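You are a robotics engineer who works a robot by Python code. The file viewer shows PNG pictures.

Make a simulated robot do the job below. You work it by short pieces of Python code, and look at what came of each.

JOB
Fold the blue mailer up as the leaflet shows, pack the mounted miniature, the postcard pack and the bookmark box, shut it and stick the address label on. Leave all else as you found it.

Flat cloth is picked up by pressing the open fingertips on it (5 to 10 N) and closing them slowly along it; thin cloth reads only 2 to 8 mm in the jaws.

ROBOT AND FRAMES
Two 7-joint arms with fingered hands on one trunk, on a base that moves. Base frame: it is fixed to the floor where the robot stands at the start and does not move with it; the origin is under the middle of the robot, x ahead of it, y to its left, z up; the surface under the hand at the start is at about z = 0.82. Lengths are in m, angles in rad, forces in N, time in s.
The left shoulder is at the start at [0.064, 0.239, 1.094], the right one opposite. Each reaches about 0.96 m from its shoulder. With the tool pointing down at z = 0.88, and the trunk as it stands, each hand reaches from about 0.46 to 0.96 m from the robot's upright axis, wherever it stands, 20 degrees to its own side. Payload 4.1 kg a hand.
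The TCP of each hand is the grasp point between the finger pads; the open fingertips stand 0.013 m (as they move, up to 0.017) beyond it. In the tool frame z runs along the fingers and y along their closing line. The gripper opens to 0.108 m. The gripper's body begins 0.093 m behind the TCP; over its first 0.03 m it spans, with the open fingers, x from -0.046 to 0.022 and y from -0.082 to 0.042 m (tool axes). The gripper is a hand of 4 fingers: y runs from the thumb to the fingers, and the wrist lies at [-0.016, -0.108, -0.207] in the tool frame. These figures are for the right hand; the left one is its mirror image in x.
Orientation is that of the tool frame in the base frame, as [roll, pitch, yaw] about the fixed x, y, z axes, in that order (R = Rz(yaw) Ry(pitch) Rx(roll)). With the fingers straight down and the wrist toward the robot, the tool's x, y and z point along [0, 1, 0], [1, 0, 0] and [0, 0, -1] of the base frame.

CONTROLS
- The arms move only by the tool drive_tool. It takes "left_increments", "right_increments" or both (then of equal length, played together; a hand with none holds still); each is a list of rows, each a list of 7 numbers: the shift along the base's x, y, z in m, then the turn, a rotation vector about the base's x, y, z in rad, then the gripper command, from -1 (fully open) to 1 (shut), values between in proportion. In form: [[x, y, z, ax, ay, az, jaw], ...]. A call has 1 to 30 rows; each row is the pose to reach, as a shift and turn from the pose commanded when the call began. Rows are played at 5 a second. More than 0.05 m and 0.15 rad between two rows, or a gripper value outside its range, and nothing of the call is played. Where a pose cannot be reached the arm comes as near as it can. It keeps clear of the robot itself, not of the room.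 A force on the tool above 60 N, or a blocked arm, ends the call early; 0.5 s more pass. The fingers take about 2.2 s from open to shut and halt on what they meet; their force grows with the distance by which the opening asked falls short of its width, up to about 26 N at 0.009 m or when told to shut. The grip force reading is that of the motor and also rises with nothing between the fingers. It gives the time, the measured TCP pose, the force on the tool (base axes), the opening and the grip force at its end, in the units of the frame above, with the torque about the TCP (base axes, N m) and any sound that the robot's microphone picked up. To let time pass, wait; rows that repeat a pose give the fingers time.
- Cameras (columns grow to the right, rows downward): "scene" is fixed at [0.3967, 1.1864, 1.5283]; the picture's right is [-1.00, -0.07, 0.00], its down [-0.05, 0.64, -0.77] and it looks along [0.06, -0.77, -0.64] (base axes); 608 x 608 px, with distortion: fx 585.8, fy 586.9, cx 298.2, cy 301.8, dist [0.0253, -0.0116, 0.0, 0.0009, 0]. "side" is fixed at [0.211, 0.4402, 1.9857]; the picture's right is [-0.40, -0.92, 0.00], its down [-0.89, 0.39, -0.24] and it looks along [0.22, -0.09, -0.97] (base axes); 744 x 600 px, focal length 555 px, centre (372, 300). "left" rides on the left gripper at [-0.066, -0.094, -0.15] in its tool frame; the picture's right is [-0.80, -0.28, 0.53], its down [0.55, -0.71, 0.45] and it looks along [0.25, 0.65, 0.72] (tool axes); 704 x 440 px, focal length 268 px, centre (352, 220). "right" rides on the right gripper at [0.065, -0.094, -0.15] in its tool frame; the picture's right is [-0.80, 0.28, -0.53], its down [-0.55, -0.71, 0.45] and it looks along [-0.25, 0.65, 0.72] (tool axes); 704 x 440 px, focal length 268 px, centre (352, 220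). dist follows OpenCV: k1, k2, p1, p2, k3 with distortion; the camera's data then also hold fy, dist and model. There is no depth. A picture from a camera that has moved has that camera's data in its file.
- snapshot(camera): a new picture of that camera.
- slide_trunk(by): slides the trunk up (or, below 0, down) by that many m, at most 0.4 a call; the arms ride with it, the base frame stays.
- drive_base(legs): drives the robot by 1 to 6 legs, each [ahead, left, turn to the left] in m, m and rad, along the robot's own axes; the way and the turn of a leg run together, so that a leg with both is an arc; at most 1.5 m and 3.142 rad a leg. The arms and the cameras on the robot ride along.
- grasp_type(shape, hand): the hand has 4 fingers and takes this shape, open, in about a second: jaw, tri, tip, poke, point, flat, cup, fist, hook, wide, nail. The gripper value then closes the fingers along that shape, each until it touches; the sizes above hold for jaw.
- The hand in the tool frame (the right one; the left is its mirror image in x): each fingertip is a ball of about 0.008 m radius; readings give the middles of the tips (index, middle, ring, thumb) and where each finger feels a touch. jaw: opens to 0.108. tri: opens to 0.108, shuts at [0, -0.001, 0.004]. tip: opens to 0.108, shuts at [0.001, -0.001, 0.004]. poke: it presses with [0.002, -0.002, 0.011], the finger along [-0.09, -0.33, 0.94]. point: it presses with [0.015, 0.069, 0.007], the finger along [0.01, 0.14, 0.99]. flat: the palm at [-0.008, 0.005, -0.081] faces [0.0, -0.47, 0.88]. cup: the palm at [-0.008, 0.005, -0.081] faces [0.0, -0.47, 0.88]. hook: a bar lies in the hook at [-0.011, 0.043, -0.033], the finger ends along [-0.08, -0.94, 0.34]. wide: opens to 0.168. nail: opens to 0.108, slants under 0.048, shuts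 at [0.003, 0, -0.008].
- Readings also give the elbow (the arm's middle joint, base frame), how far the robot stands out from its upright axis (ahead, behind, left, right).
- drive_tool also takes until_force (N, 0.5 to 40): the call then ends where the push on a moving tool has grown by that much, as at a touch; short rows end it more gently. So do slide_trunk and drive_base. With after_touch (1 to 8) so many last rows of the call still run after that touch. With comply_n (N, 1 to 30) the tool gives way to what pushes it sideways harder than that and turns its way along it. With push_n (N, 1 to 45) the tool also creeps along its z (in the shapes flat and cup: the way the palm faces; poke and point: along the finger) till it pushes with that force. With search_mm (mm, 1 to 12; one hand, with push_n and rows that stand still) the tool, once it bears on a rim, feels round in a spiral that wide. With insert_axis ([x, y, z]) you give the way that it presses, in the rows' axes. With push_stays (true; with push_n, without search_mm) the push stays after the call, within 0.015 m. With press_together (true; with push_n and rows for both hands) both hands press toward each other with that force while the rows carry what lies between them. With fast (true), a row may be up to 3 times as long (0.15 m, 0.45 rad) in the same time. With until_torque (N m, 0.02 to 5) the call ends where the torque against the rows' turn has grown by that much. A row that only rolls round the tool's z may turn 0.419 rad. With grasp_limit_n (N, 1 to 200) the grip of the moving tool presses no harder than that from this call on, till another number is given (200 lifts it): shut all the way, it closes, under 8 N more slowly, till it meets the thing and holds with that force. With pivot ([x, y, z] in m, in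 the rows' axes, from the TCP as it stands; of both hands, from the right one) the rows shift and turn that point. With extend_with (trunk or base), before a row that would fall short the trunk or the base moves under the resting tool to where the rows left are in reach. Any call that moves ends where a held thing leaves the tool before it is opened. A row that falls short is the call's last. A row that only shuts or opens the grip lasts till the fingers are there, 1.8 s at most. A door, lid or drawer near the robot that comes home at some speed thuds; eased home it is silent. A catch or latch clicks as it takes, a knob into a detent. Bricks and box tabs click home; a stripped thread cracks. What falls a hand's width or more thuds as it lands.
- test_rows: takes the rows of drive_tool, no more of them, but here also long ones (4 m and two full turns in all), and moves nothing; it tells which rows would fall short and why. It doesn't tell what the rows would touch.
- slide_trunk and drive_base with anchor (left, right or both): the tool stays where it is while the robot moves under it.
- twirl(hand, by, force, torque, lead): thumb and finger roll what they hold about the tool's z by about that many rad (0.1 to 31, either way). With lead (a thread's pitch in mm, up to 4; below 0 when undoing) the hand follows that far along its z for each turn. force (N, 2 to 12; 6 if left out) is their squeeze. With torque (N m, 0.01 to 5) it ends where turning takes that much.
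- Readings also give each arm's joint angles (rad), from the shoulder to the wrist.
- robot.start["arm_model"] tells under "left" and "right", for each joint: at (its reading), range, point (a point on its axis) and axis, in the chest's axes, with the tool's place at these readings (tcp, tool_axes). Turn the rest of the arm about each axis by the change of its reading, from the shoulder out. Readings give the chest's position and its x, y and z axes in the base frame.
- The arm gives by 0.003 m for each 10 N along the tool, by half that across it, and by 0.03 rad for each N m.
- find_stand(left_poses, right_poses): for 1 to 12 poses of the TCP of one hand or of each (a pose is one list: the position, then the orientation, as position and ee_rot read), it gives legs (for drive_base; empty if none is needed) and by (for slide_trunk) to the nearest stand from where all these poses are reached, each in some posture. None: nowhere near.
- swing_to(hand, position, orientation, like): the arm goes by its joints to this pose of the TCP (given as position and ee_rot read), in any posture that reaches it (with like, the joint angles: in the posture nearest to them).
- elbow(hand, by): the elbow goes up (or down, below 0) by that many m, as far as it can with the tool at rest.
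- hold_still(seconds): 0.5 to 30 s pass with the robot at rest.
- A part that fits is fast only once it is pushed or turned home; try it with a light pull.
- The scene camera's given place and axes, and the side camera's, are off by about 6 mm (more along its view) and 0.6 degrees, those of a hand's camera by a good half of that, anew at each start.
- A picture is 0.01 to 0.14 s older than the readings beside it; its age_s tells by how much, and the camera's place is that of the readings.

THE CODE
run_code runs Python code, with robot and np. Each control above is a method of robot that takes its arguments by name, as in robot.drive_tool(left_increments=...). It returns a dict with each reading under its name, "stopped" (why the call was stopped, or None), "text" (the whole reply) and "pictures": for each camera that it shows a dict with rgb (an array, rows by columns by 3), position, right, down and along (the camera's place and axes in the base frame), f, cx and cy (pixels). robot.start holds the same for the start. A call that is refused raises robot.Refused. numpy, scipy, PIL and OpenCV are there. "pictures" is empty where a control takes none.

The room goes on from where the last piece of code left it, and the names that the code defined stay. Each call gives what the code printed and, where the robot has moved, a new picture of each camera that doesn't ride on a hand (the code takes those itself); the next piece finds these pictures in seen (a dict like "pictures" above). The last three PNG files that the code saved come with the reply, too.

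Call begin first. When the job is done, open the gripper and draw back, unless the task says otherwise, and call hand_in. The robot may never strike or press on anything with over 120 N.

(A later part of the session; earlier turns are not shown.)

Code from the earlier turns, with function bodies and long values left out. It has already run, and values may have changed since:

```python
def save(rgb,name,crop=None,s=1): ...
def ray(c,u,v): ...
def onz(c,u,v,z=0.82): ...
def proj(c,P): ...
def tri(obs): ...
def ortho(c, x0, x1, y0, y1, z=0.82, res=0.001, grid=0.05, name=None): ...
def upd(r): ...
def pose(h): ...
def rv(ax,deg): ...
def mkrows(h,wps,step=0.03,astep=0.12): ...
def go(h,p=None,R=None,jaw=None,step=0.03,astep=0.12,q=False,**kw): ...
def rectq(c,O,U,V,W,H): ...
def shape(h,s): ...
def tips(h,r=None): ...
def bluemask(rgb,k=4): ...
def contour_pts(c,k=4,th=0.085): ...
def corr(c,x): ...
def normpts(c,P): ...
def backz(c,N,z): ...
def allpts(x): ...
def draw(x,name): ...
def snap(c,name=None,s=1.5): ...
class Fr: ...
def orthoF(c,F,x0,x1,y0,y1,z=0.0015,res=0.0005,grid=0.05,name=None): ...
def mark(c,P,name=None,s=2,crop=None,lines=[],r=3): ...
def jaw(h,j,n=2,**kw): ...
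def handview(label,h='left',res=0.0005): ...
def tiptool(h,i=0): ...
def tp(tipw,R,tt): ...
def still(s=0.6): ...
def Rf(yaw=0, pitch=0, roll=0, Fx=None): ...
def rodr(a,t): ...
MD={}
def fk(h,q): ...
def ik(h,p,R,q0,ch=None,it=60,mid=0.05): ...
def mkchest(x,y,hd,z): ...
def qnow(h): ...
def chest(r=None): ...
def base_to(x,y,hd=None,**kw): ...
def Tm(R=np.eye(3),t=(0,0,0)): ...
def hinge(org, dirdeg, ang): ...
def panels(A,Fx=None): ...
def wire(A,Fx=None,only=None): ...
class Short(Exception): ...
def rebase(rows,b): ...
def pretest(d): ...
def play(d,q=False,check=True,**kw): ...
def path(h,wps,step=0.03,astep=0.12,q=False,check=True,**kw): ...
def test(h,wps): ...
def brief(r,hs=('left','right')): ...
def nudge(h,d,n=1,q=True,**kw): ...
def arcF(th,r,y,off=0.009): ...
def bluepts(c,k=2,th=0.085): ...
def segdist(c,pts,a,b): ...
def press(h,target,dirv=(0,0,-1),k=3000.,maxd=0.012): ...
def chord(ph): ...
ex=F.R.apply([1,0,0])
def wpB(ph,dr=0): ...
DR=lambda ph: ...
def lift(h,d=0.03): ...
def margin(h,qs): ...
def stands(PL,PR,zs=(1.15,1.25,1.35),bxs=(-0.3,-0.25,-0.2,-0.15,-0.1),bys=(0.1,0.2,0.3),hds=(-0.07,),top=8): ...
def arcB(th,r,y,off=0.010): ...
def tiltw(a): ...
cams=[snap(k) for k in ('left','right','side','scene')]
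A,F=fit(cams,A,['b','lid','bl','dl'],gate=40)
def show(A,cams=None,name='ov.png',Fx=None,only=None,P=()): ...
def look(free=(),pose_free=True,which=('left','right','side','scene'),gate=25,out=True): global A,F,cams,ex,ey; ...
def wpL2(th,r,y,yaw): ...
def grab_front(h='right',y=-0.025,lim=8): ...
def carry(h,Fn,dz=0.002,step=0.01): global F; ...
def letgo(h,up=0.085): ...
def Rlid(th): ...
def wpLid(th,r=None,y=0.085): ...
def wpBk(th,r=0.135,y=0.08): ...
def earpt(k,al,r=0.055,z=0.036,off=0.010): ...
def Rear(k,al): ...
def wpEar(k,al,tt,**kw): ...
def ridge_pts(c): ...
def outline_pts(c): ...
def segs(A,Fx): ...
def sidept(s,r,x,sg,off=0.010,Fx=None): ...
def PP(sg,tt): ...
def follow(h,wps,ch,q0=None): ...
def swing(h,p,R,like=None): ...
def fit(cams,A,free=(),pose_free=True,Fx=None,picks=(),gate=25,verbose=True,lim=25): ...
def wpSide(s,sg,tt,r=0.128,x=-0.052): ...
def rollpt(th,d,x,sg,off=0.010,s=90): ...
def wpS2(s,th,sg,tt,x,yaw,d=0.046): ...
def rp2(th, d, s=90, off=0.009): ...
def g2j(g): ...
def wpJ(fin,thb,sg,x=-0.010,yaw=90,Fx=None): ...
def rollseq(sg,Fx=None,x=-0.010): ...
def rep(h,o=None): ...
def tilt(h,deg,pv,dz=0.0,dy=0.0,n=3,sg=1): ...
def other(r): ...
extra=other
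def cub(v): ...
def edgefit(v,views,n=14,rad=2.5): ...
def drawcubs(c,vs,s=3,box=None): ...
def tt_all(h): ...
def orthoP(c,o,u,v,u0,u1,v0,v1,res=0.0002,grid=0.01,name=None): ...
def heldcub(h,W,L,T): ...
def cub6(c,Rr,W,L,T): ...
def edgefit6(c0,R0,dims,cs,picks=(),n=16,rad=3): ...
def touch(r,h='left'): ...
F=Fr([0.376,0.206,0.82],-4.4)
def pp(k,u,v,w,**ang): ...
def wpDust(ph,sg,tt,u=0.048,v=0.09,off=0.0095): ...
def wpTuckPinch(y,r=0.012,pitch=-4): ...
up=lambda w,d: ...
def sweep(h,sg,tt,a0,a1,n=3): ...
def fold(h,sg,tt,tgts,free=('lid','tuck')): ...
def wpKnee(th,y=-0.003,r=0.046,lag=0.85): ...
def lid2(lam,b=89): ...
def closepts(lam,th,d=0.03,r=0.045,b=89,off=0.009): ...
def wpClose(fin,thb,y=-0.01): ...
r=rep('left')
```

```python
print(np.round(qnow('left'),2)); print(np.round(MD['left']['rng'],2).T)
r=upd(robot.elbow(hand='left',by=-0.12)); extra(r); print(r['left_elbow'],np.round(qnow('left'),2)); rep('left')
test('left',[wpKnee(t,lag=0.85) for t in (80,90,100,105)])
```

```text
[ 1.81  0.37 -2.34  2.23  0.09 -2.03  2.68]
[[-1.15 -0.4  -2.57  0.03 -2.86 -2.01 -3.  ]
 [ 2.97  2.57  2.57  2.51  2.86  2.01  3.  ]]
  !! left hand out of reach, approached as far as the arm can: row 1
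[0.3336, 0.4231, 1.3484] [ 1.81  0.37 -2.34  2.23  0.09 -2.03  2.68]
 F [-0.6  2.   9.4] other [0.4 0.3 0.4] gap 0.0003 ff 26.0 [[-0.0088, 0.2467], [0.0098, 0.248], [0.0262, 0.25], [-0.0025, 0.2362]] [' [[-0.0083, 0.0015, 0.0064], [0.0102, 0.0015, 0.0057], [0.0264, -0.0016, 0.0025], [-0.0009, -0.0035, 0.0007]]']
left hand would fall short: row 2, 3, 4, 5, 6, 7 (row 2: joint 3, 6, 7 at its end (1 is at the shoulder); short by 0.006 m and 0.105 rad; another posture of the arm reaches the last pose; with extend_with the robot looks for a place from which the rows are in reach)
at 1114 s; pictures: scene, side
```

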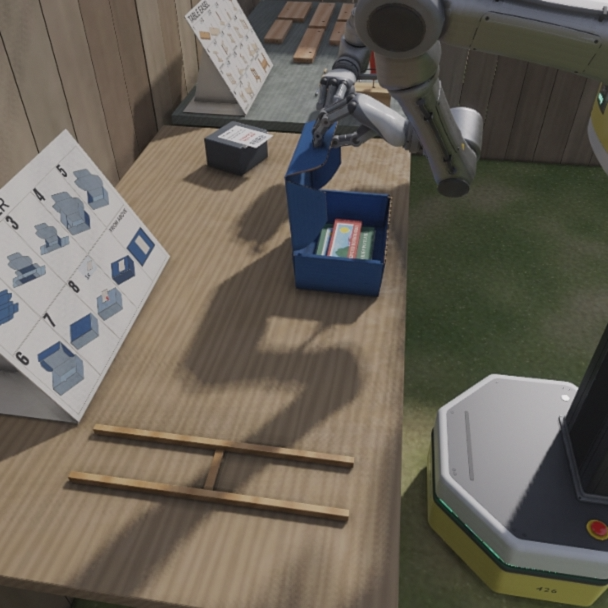

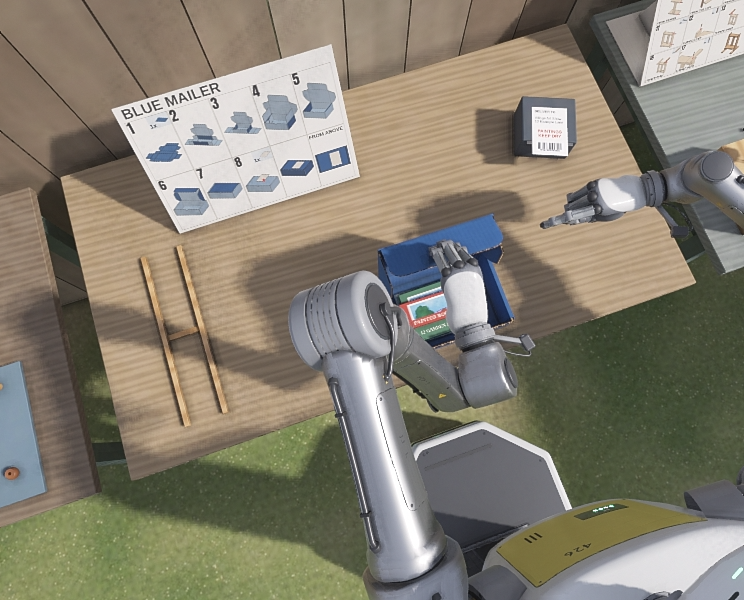

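```python
print([np.round(F.l(t),4) for t in tips('left')])
print('outer',F.l(pp('tuck',0.046,0,-0.009)),'crease',F.l(pp('tuck',0,0,0)))
Tk=panels(A)[0]['tuck']; print('tips in tuck',[np.round((np.linalg.inv(Tk)@np.r_[t,1])[:3],4) for t in tips('left')])
print('pitch now',np.degrees((Rf(0,0).inv()*pose('left')[1]).as_rotvec()))
def wpFing(th,pitch,j,r=0.046,y=-0.003,off=0.009):
    R=Rf(0,pitch); g=0.0345-0.0265*j
    return (pp('tuck',r,y,-off,tuck=th)-R.apply([0,g,0.004]),R,j)
for pit in (35,42,50):
    print(pit,end=' '); test('left',[wpFing(74,pit,0.3),wpFing(85,pit,0.3),wpFing(100,pit,0.3)])
```

```text
[array([ 0.0554, -0.0088,  0.2467]), array([0.0545, 0.0098, 0.248 ]), array([0.0516, 0.0262, 0.25  ]), array([ 0.0453, -0.0025,  0.2362])]
outer [ 0.0527 -0.      0.2488] crease [ 0.0933 -0.      0.2254]
tips in tuck [array([ 0.0427, -0.0088, -0.0079]), array([ 0.0439,  0.0098, -0.0088]), array([ 0.0474,  0.0262, -0.0098]), array([ 0.0488, -0.0025,  0.0053])]
pitch now [-55.3826  -0.0461   0.729 ]
35 every row is in reach
42 every row is in reach
50 every row is in reach
at 1114 s; pictures: scene, side
```

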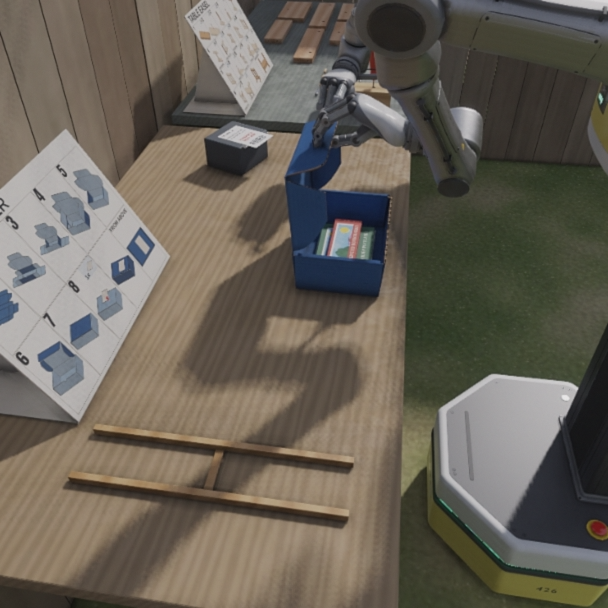

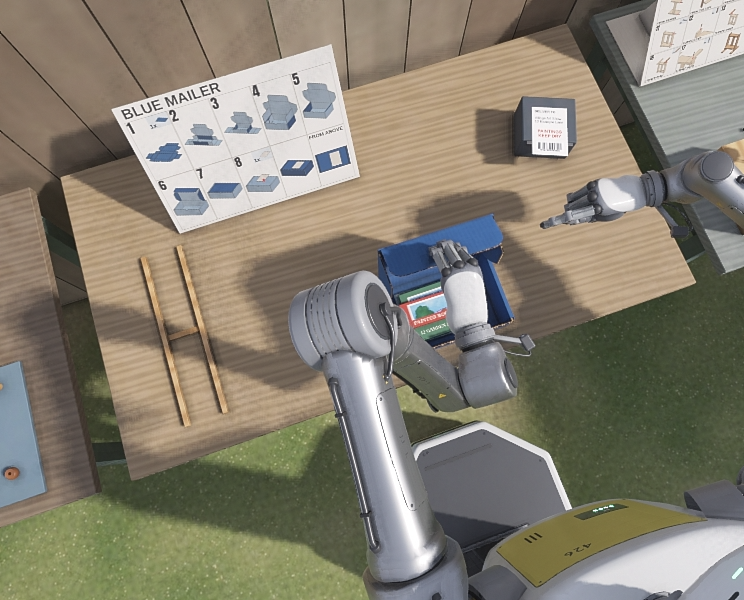

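```python
wps=[wpFing(74,55-7*s,1-0.7*s,r=0.044) for s in np.linspace(0.125,1,8)]
r=path('left',wps,step=0.01,astep=0.07,q=True); extra(r); rep('left')
look(free=('lid','tuck'),out=False)
Tk=panels(A)[0]['tuck']; print('tips in tuck',[np.round((np.linalg.inv(Tk)@np.r_[t,1])[:3],4) for t in tips('left')])
show(A,cams[:2],'ov1.png')
```

```text
F [ 0.2 -0.6  4.6] other [0.5 0.2 0.4] gap 0.0393 ff 0.0 [[-0.0114, 0.2466], [0.0064, 0.2474], [0.0245, 0.2501], [-0.0007, 0.2068]] [' [[-0.0095, 0.023, 0.007], [0.0099, 0.0219, 0.0067], -, -]']
fit: o [0.3872 0.2013 0.82  ] deg -5.22 {'lid': 1.4, 'tuck': 77.3} median px 0.65 n [207, 420, 154, 225]
tips in tuck [array([ 0.0377, -0.0102, -0.0111]), array([ 0.0387,  0.0076, -0.0116]), array([ 0.0422,  0.0256, -0.0133]), array([0.0624, 0.0005, 0.0377])]
at 1117 s; pictures: scene, side, ov1.png
```

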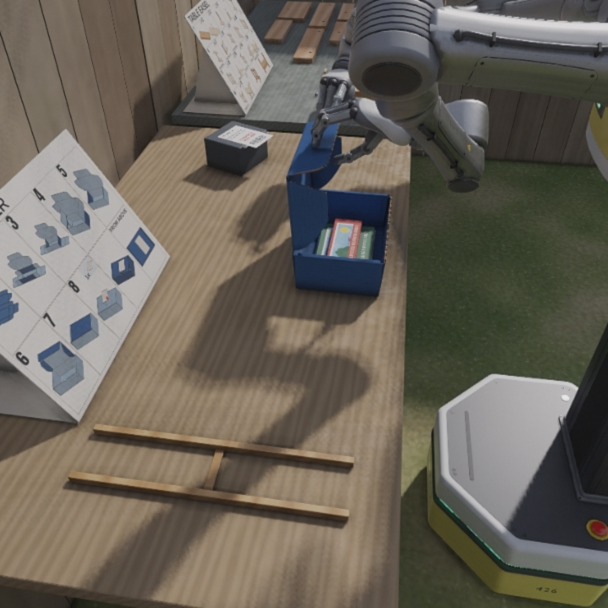

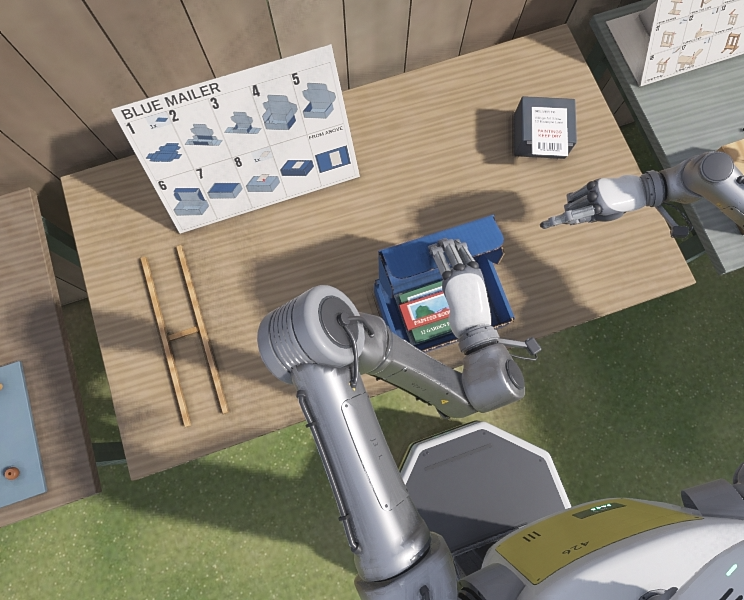

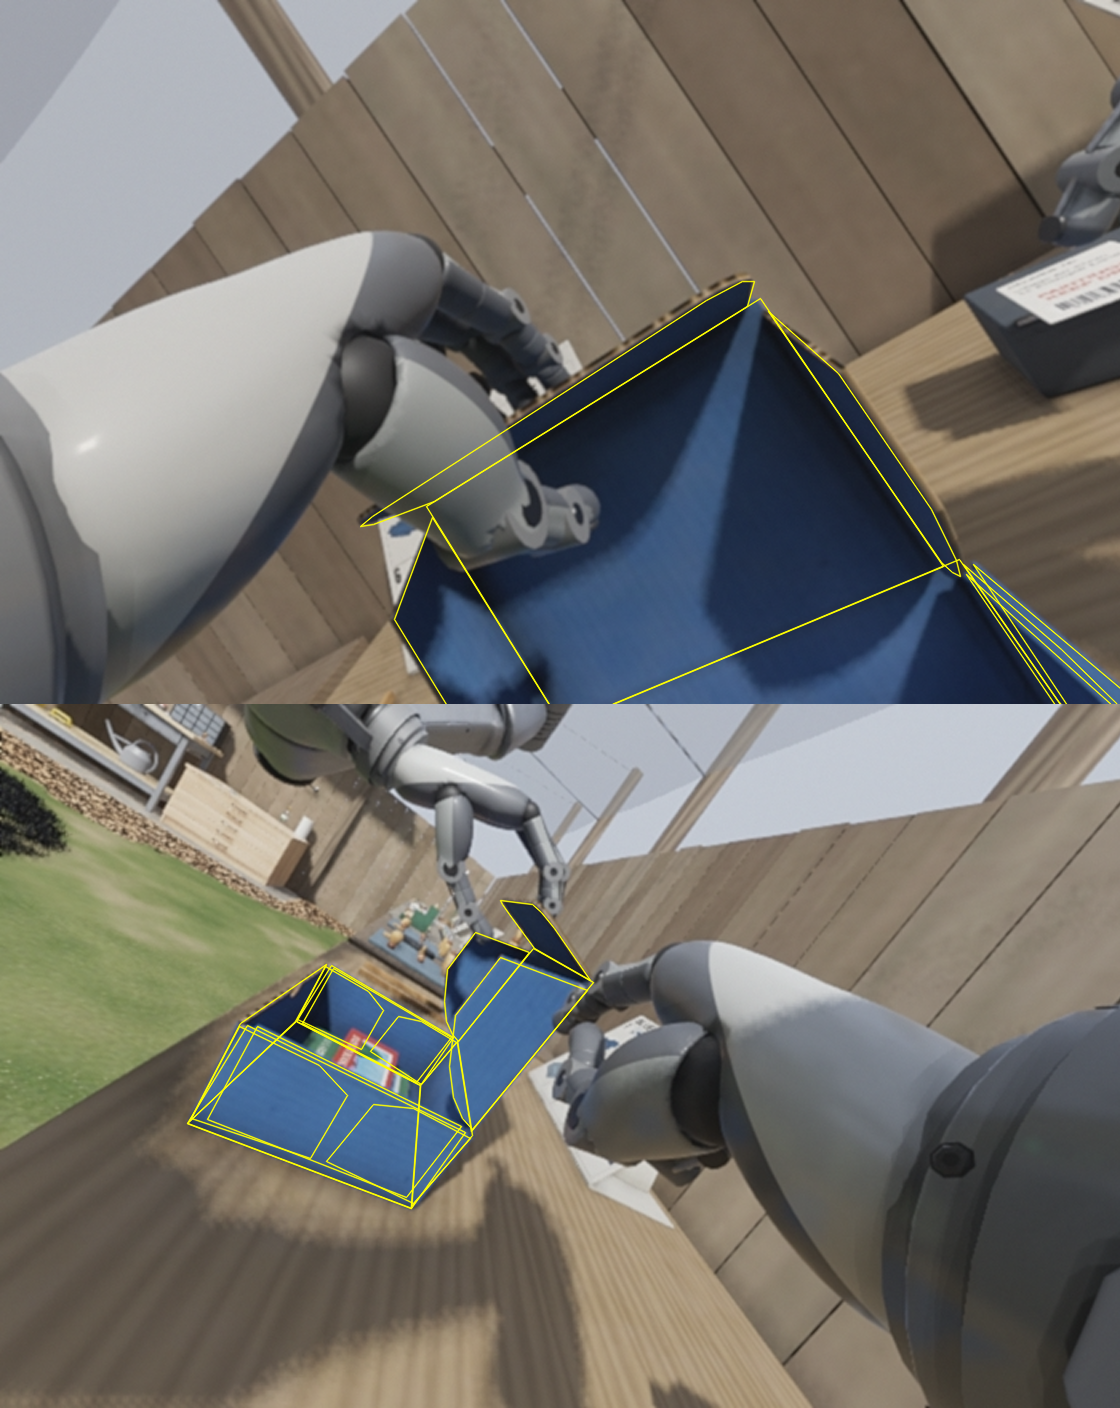

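```python
A['lid']=1.4
wps=[wpFing(t,48,0.3,r=0.040,off=0.011) for t in (82,88,93,98)]
r=path('left',wps,step=0.005,astep=0.07,q=True); extra(r); rep('left')
A['tuck']=98
look(free=('lid','tuck'))
Tk=panels(A)[0]['tuck']; print('tips in tuck',[np.round((np.linalg.inv(Tk)@np.r_[t,1])[:3],4) for t in tips('left')])
```

```text
F [-0.2  0.4  6.8] other [-1.1 -0.2 -0.8] gap 0.0379 ff 0.1 [[-0.0118, 0.2331], [0.0058, 0.2344], [0.0238, 0.2372], [-0.0013, 0.1935]] [' [[-0.0082, 0.0229, 0.0092], [0.0074, 0.0261, 0.0133], -, -]']
fit: o [0.3867 0.2007 0.82  ] deg -5.04 {'lid': 2.7, 'tuck': 95.8} median px 0.91 n [456, 387, 158, 213]
tips in tuck [array([ 0.0363, -0.0113, -0.0097]), array([ 0.0351,  0.0063, -0.011 ]), array([ 0.038 ,  0.0243, -0.014 ]), array([ 0.0739, -0.0007,  0.0276])]
at 1119 s; pictures: scene, side, ov1.png, ov2.png
```

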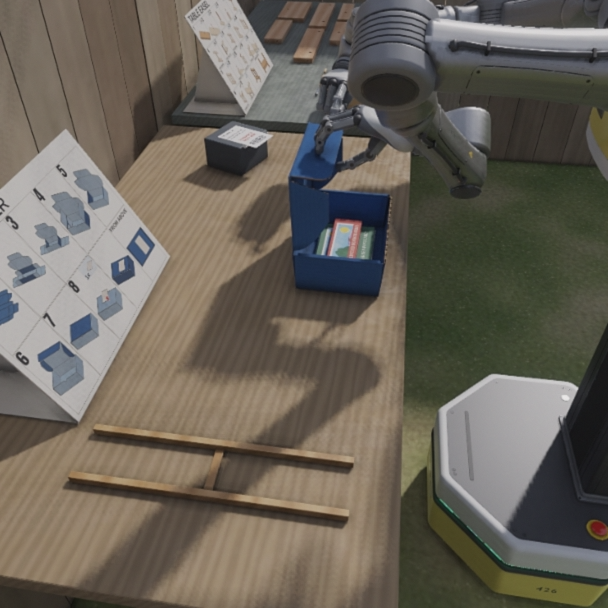

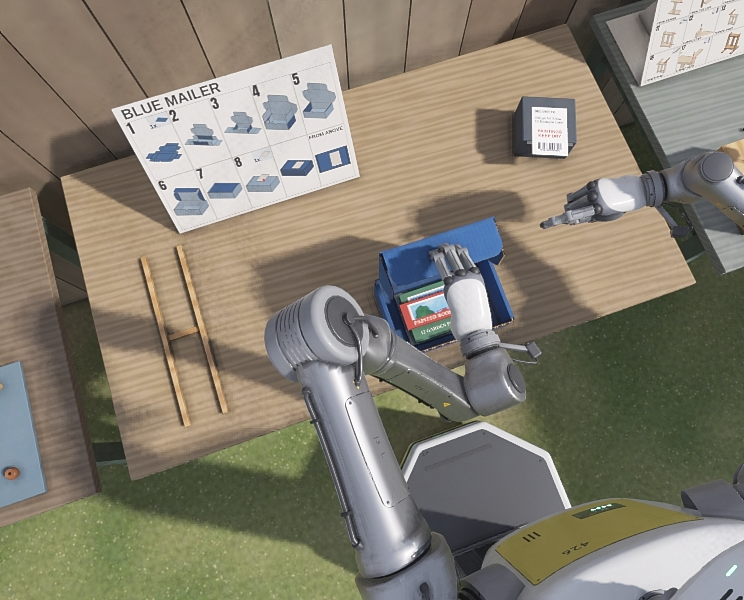

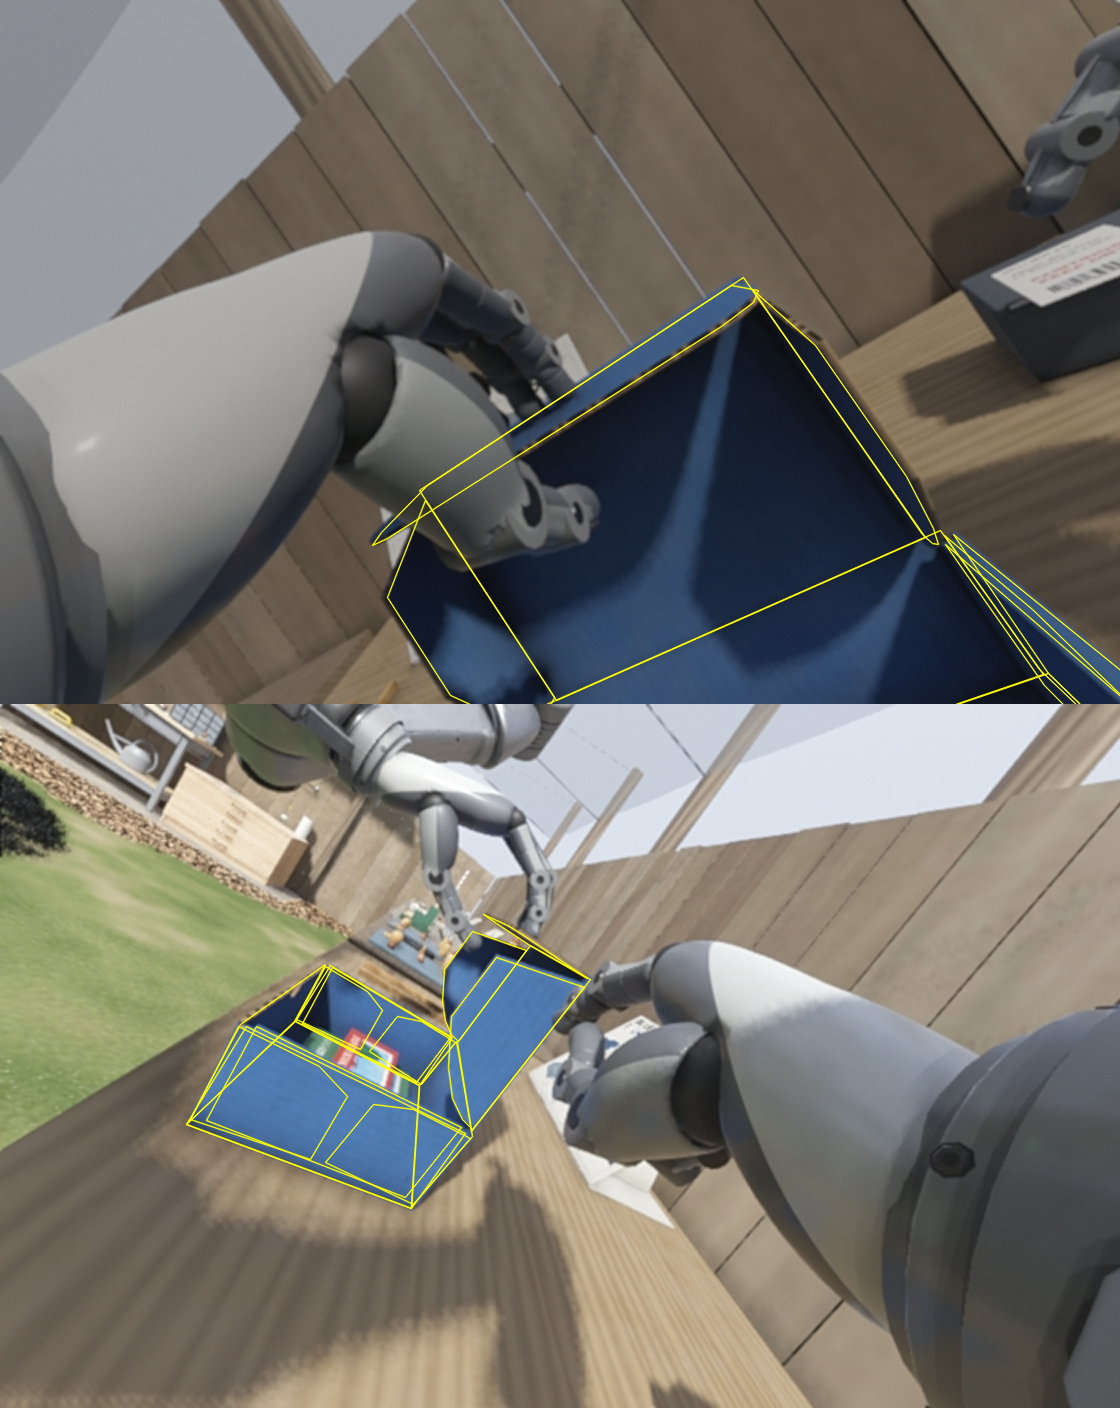

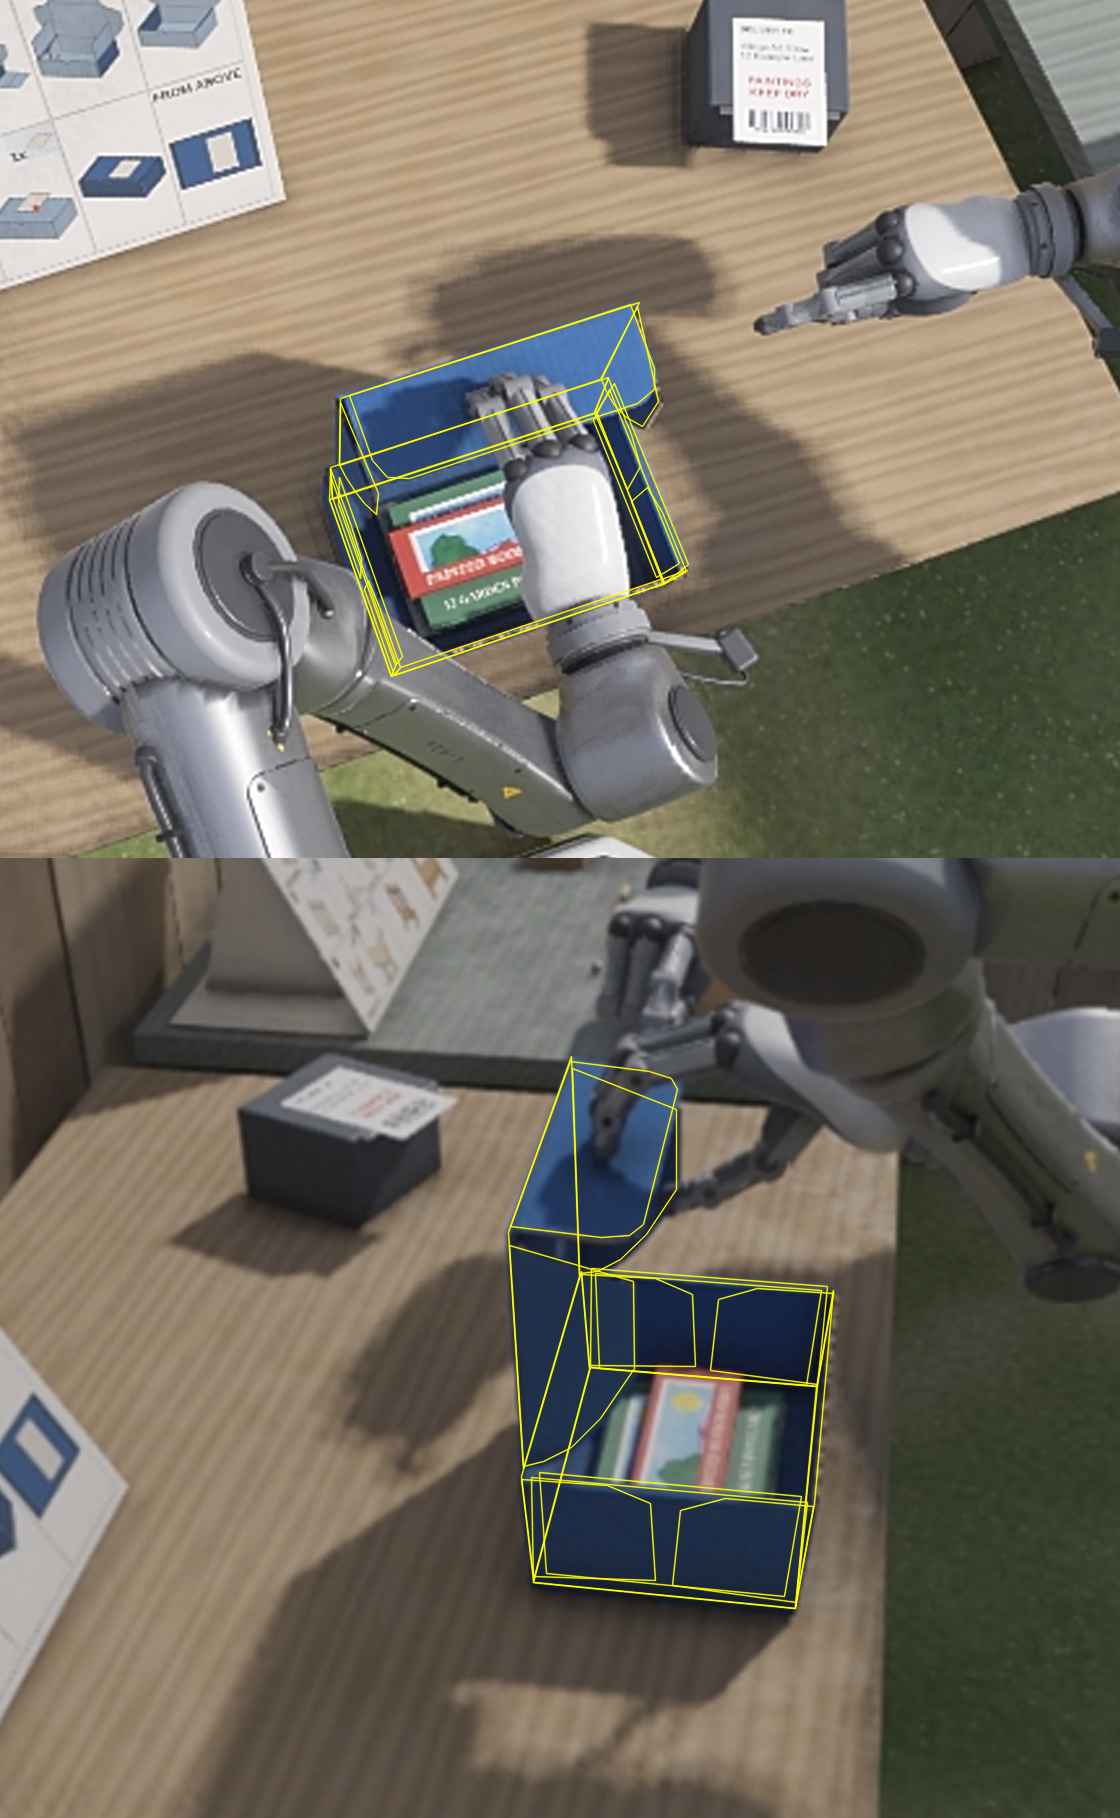

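```python
wps=[wpFing(t,44,0.3,r=0.040,off=0.011) for t in (88,78,68,58)]+[wpFing(52,40,0.3,r=0.042,off=0.016)]
r=path('left',wps,step=0.007,astep=0.07,q=True); extra(r); rep('left')
A['tuck']=58
look(free=('lid','tuck'))
Tk=panels(A)[0]['tuck']; print('tips in tuck',[np.round((np.linalg.inv(Tk)@np.r_[t,1])[:3],4) for t in tips('left')])
```

```text
F [ 1.4  0.2 -0.4] other [-0.2 -0.8  0.4] gap 0.0377 ff 0.1 [[-0.0108, 0.2619], [0.0082, 0.262], [0.0258, 0.2661], [0.0007, 0.228]] []
fit: o [0.3856 0.2025 0.82  ] deg -5.36 {'lid': 1.2, 'tuck': 62.9} median px 0.67 n [246, 431, 205, 239]
tips in tuck [array([ 0.0391, -0.012 , -0.0191]), array([ 0.0394,  0.007 , -0.0191]), array([ 0.0427,  0.0246, -0.0219]), array([ 0.0569, -0.0008,  0.031 ])]
at 1121 s; pictures: scene, side, ov1.png, ov2.png
```

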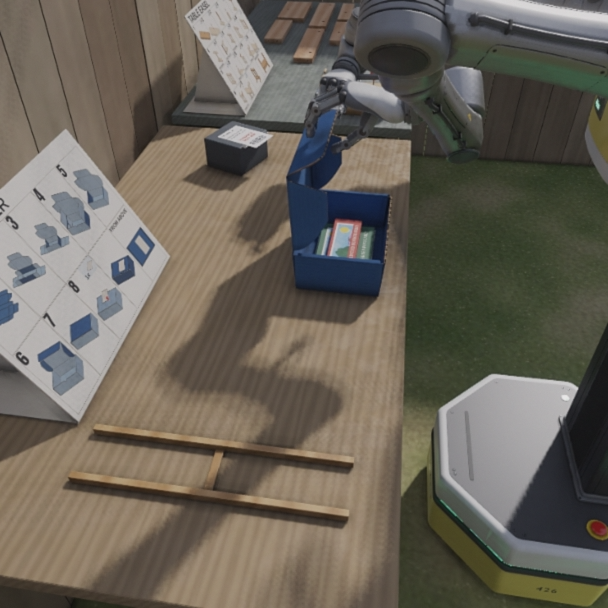

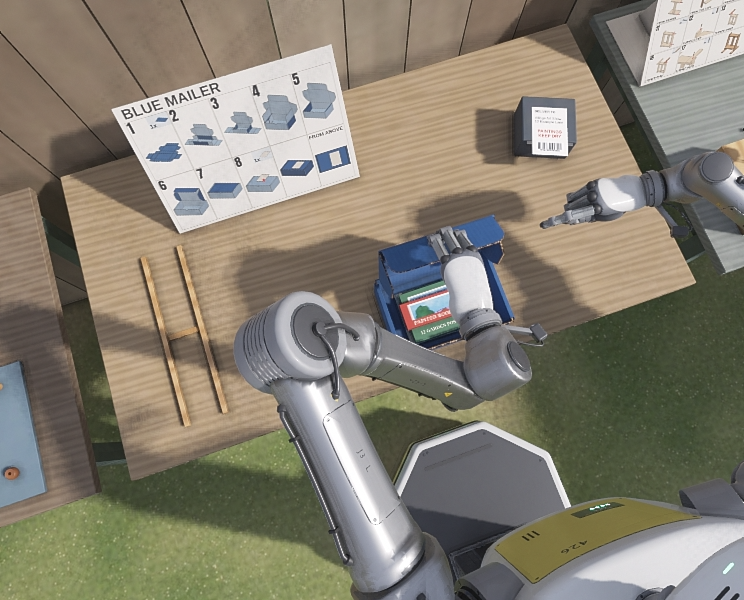

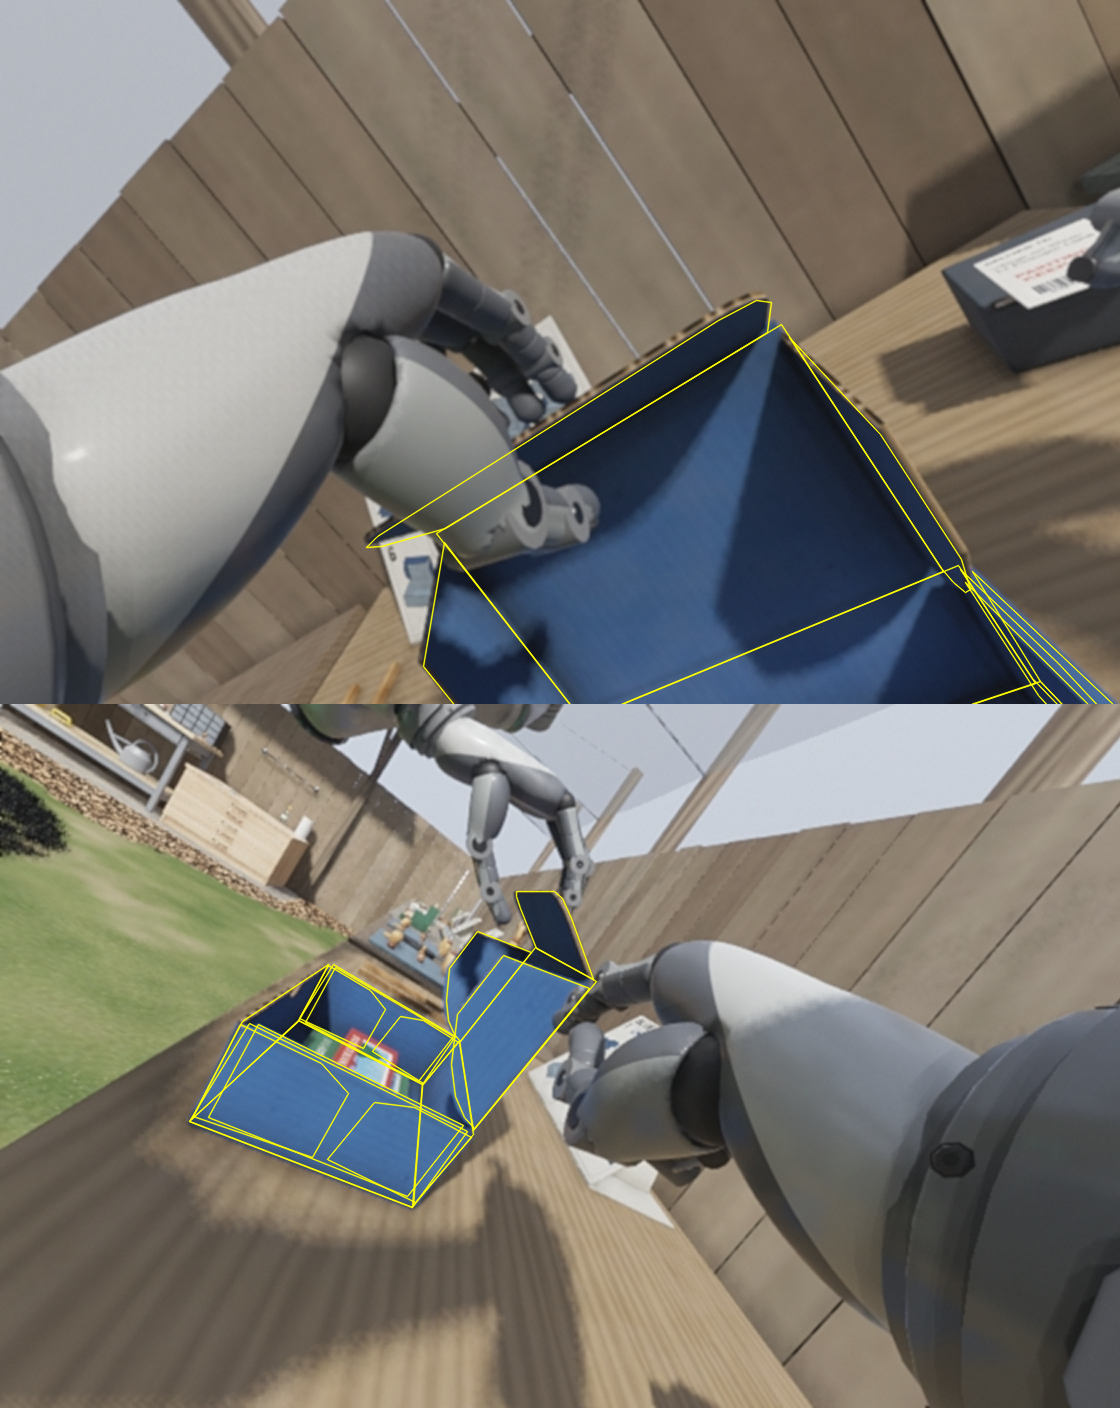

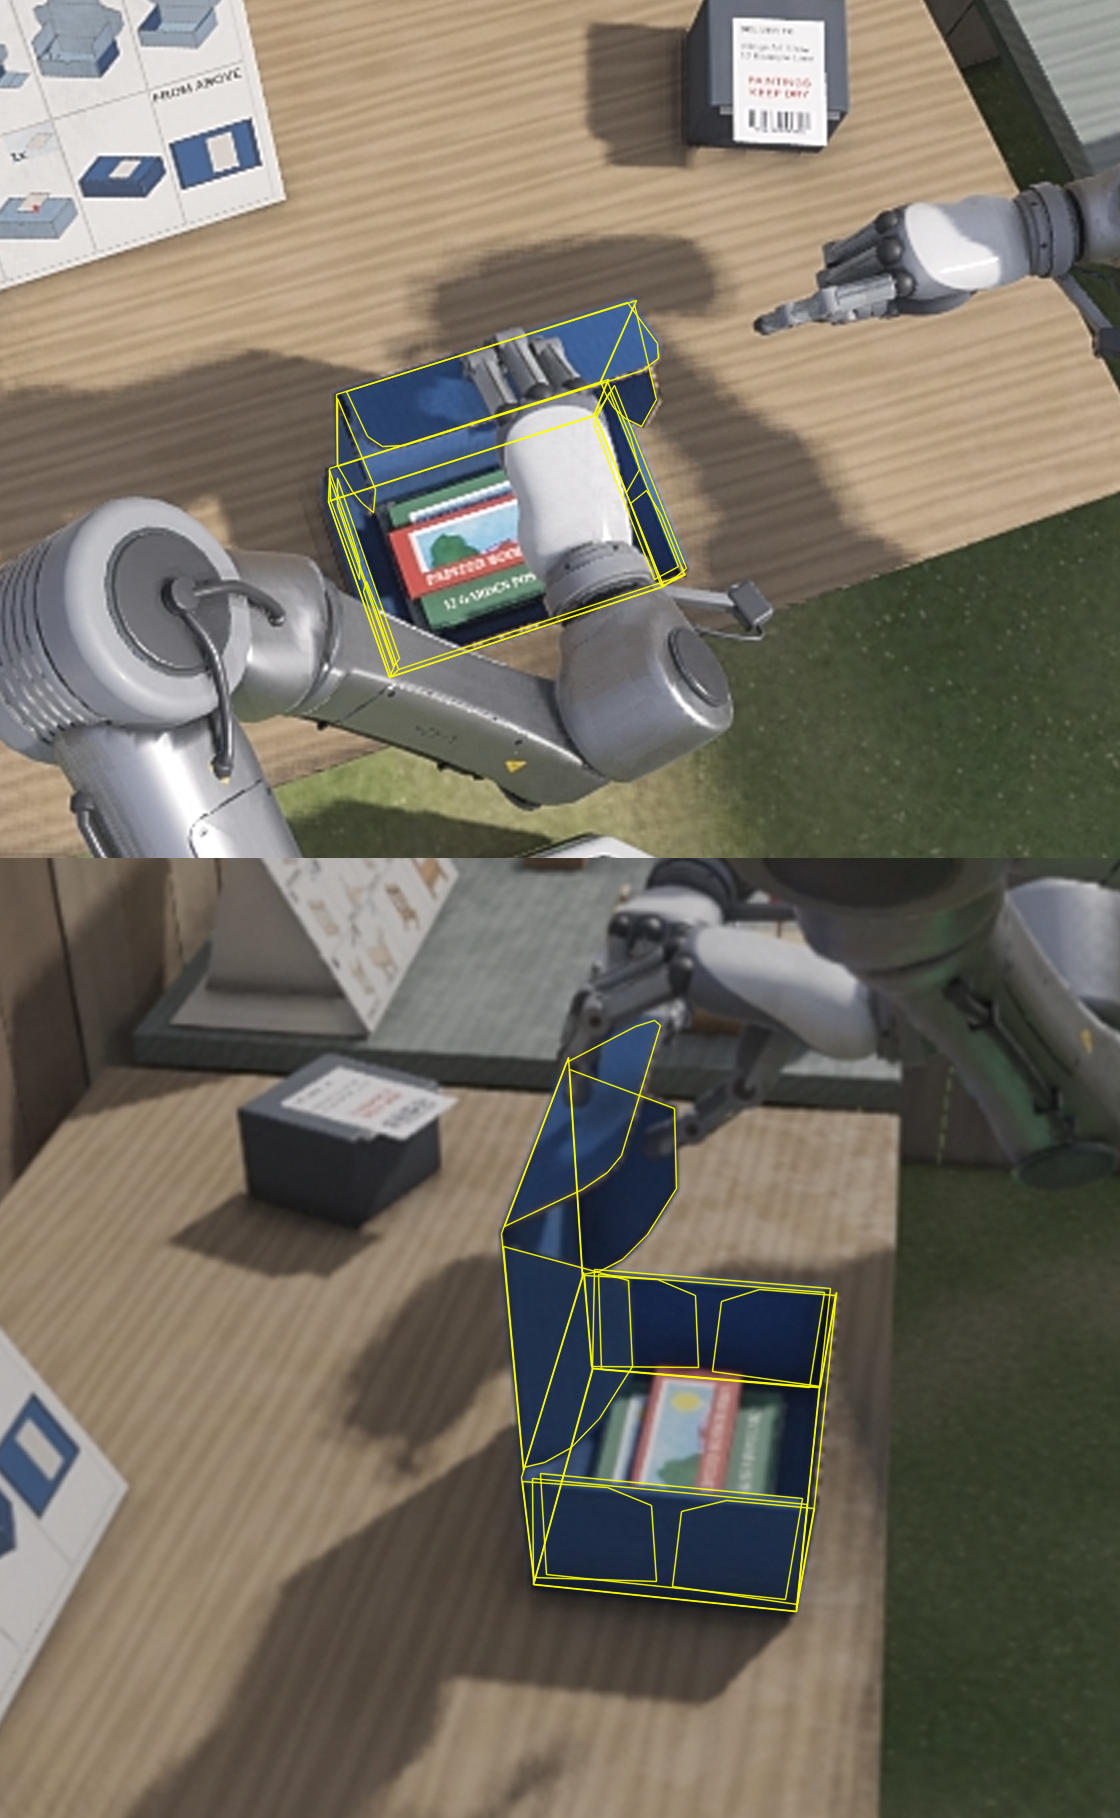

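```python
def wpLid(lam,d,pitch,j,y=-0.008,b=86,off=0.0095):
    H,u,n=lid2(lam,b); fin=H+(0.1495-d)*u+off*n; R=Rf(0,pitch); g=0.0345-0.0265*j
    return (F.w(fin[0],y,fin[1])-R.apply([0,g,0.004]),R,j)
def thumbrel(wp,lam,th,b=86):
    p,R,j=wp; g=0.0345-0.0265*j; t=F.l(p+R.apply([0,-g,0.003]))[[0,2]]
    H,u,n=lid2(lam,b); C=H+0.1495*u; a=np.radians(180-lam+th); tt=np.array([np.cos(a),np.sin(a)]); nt=np.array([np.sin(a),-np.cos(a)])
    tip=C+0.0675*tt; loc=lambda q:np.round(R.inv().apply(F.w(q[0],0,q[1])-p)[1:],3)
    return 'thumb r %.3f off %.3f z %.3f | tuck tip in tool'%((t-C)@tt,(t-C)@nt,t[1]),loc(tip),'crease',loc(C)
PL=[(94,0.016,-8,-1),(85,0.018,-8,-1),(75,0.02,-8,-1),(65,0.023,-8,-1),(55,0.026,-5,-1),(45,0.03,0,-1),(35,0.03,8,-1)]
for a in PL: print(a,*thumbrel(wpLid(*a),a[0],63))
p0,R0=pose('left'); l=F.l(p0)
w1=(F.w(l[0]-0.02,l[1],l[2]+0.02),Rf(0,36),-0.4)
w2=(F.w(l[0]-0.005,l[1],l[2]+0.055),Rf(0,20),-1)
w0=wpLid(94,0.016,-8,-1); l0=F.l(w0[0])
w3=(F.w(l0[0]+0.008,l0[1],0.295),w0[1],-1)
w4=(w0[0]+0.008*ex,w0[1],-1)
test('left',[w1,w2,w3,w4]+[wpLid(*a) for a in PL])
test('left',[w1,w2,w3,w4]+[wpLid(*a) for a in PL]+[wpClose(*closepts(l_,t_,b=87)[:2]) for l_,t_ in ((32,66),(32,103),(21,103))]+[wpLid(0,0.025,40,-0.8)])
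```

```text
(94, 0.016, -8, -1) thumb r 0.097 off -0.057 z 0.227 | tuck tip in tool [-0.012 -0.038] crease [ 0.05  -0.011]
(85, 0.018, -8, -1) thumb r 0.102 off -0.040 z 0.226 | tuck tip in tool [-0.018 -0.028] crease [ 0.048 -0.011]
(75, 0.02, -8, -1) thumb r 0.104 off -0.021 z 0.222 | tuck tip in tool [-0.023 -0.015] crease [ 0.044 -0.011]
(65, 0.023, -8, -1) thumb r 0.102 off -0.002 z 0.213 | tuck tip in tool [-0.027 -0.003] crease [ 0.041 -0.01 ]
(55, 0.026, -5, -1) thumb r 0.098 off 0.010 z 0.195 | tuck tip in tool [-0.029  0.005] crease [ 0.037 -0.01 ]
(45, 0.03, 0, -1) thumb r 0.094 off 0.016 z 0.169 | tuck tip in tool [-0.031  0.01 ] crease [ 0.033 -0.01 ]
(35, 0.03, 8, -1) thumb r 0.092 off 0.020 z 0.137 | tuck tip in tool [-0.031  0.014] crease [ 0.033 -0.01 ]
every row is in reach
every row is in reach
at 1121 s; pictures: scene, side
```

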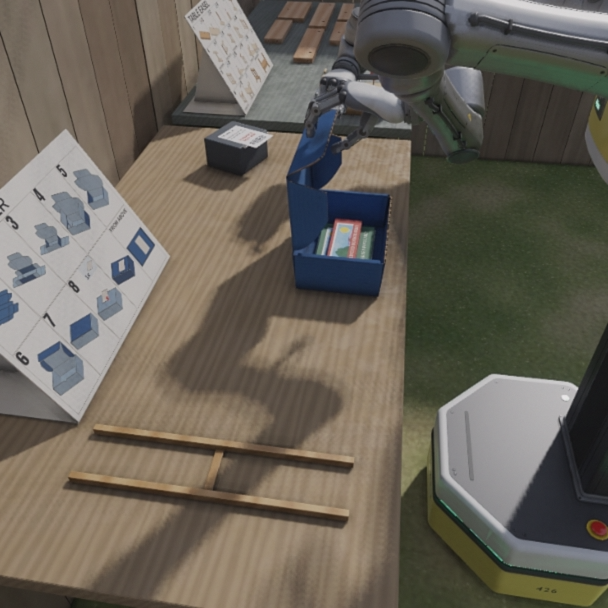

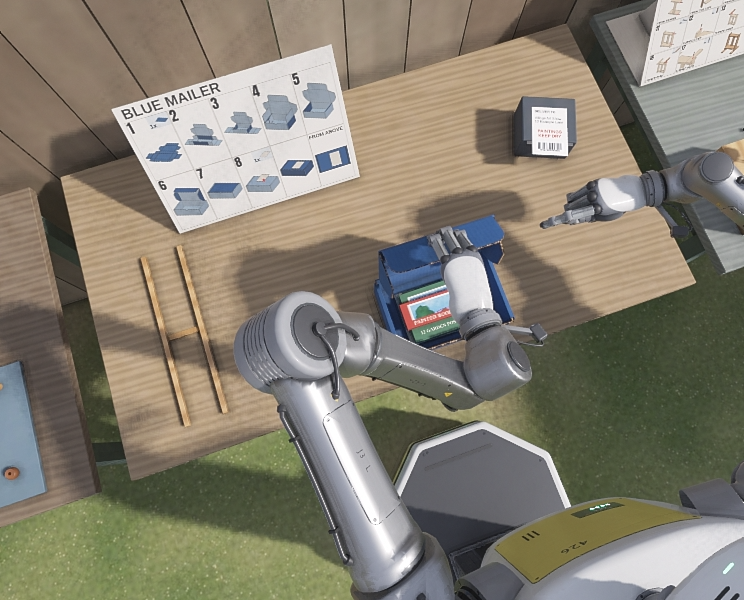

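```python
r=path('left',[w1,w2,w3,w4],step=0.012,astep=0.08); extra(r); rep('left')
look(free=('lid','tuck','dl','dr'))
```

```text
t=1126.0 stopped=None
 left pF=[ 0.0492 -0.0085  0.2223] F=[-1.1, 0.1, 0.3] T=[-0.04, -0.01, 0.01] gap=0.1031 ff=0.0 q=[ 1.82  0.7  -1.77  2.09  1.14 -1.18  1.89]
 F [-0.9 -0.4  0.2] other [ 0.9 -0.1  0. ] gap 0.1031 ff 0.0 [[-0.0179, 0.2098], [0.0009, 0.2098], [0.0196, 0.2146], [-0.0024, 0.2295]] []
fit: o [0.388 0.201 0.82 ] deg -5.09 {'lid': 1.9, 'tuck': 63.2, 'dl': 92.7, 'dr': 96.2} median px 0.72 n [578, 428, 150, 252]
at 1126 s; pictures: scene, side, ov1.png, ov2.png
```

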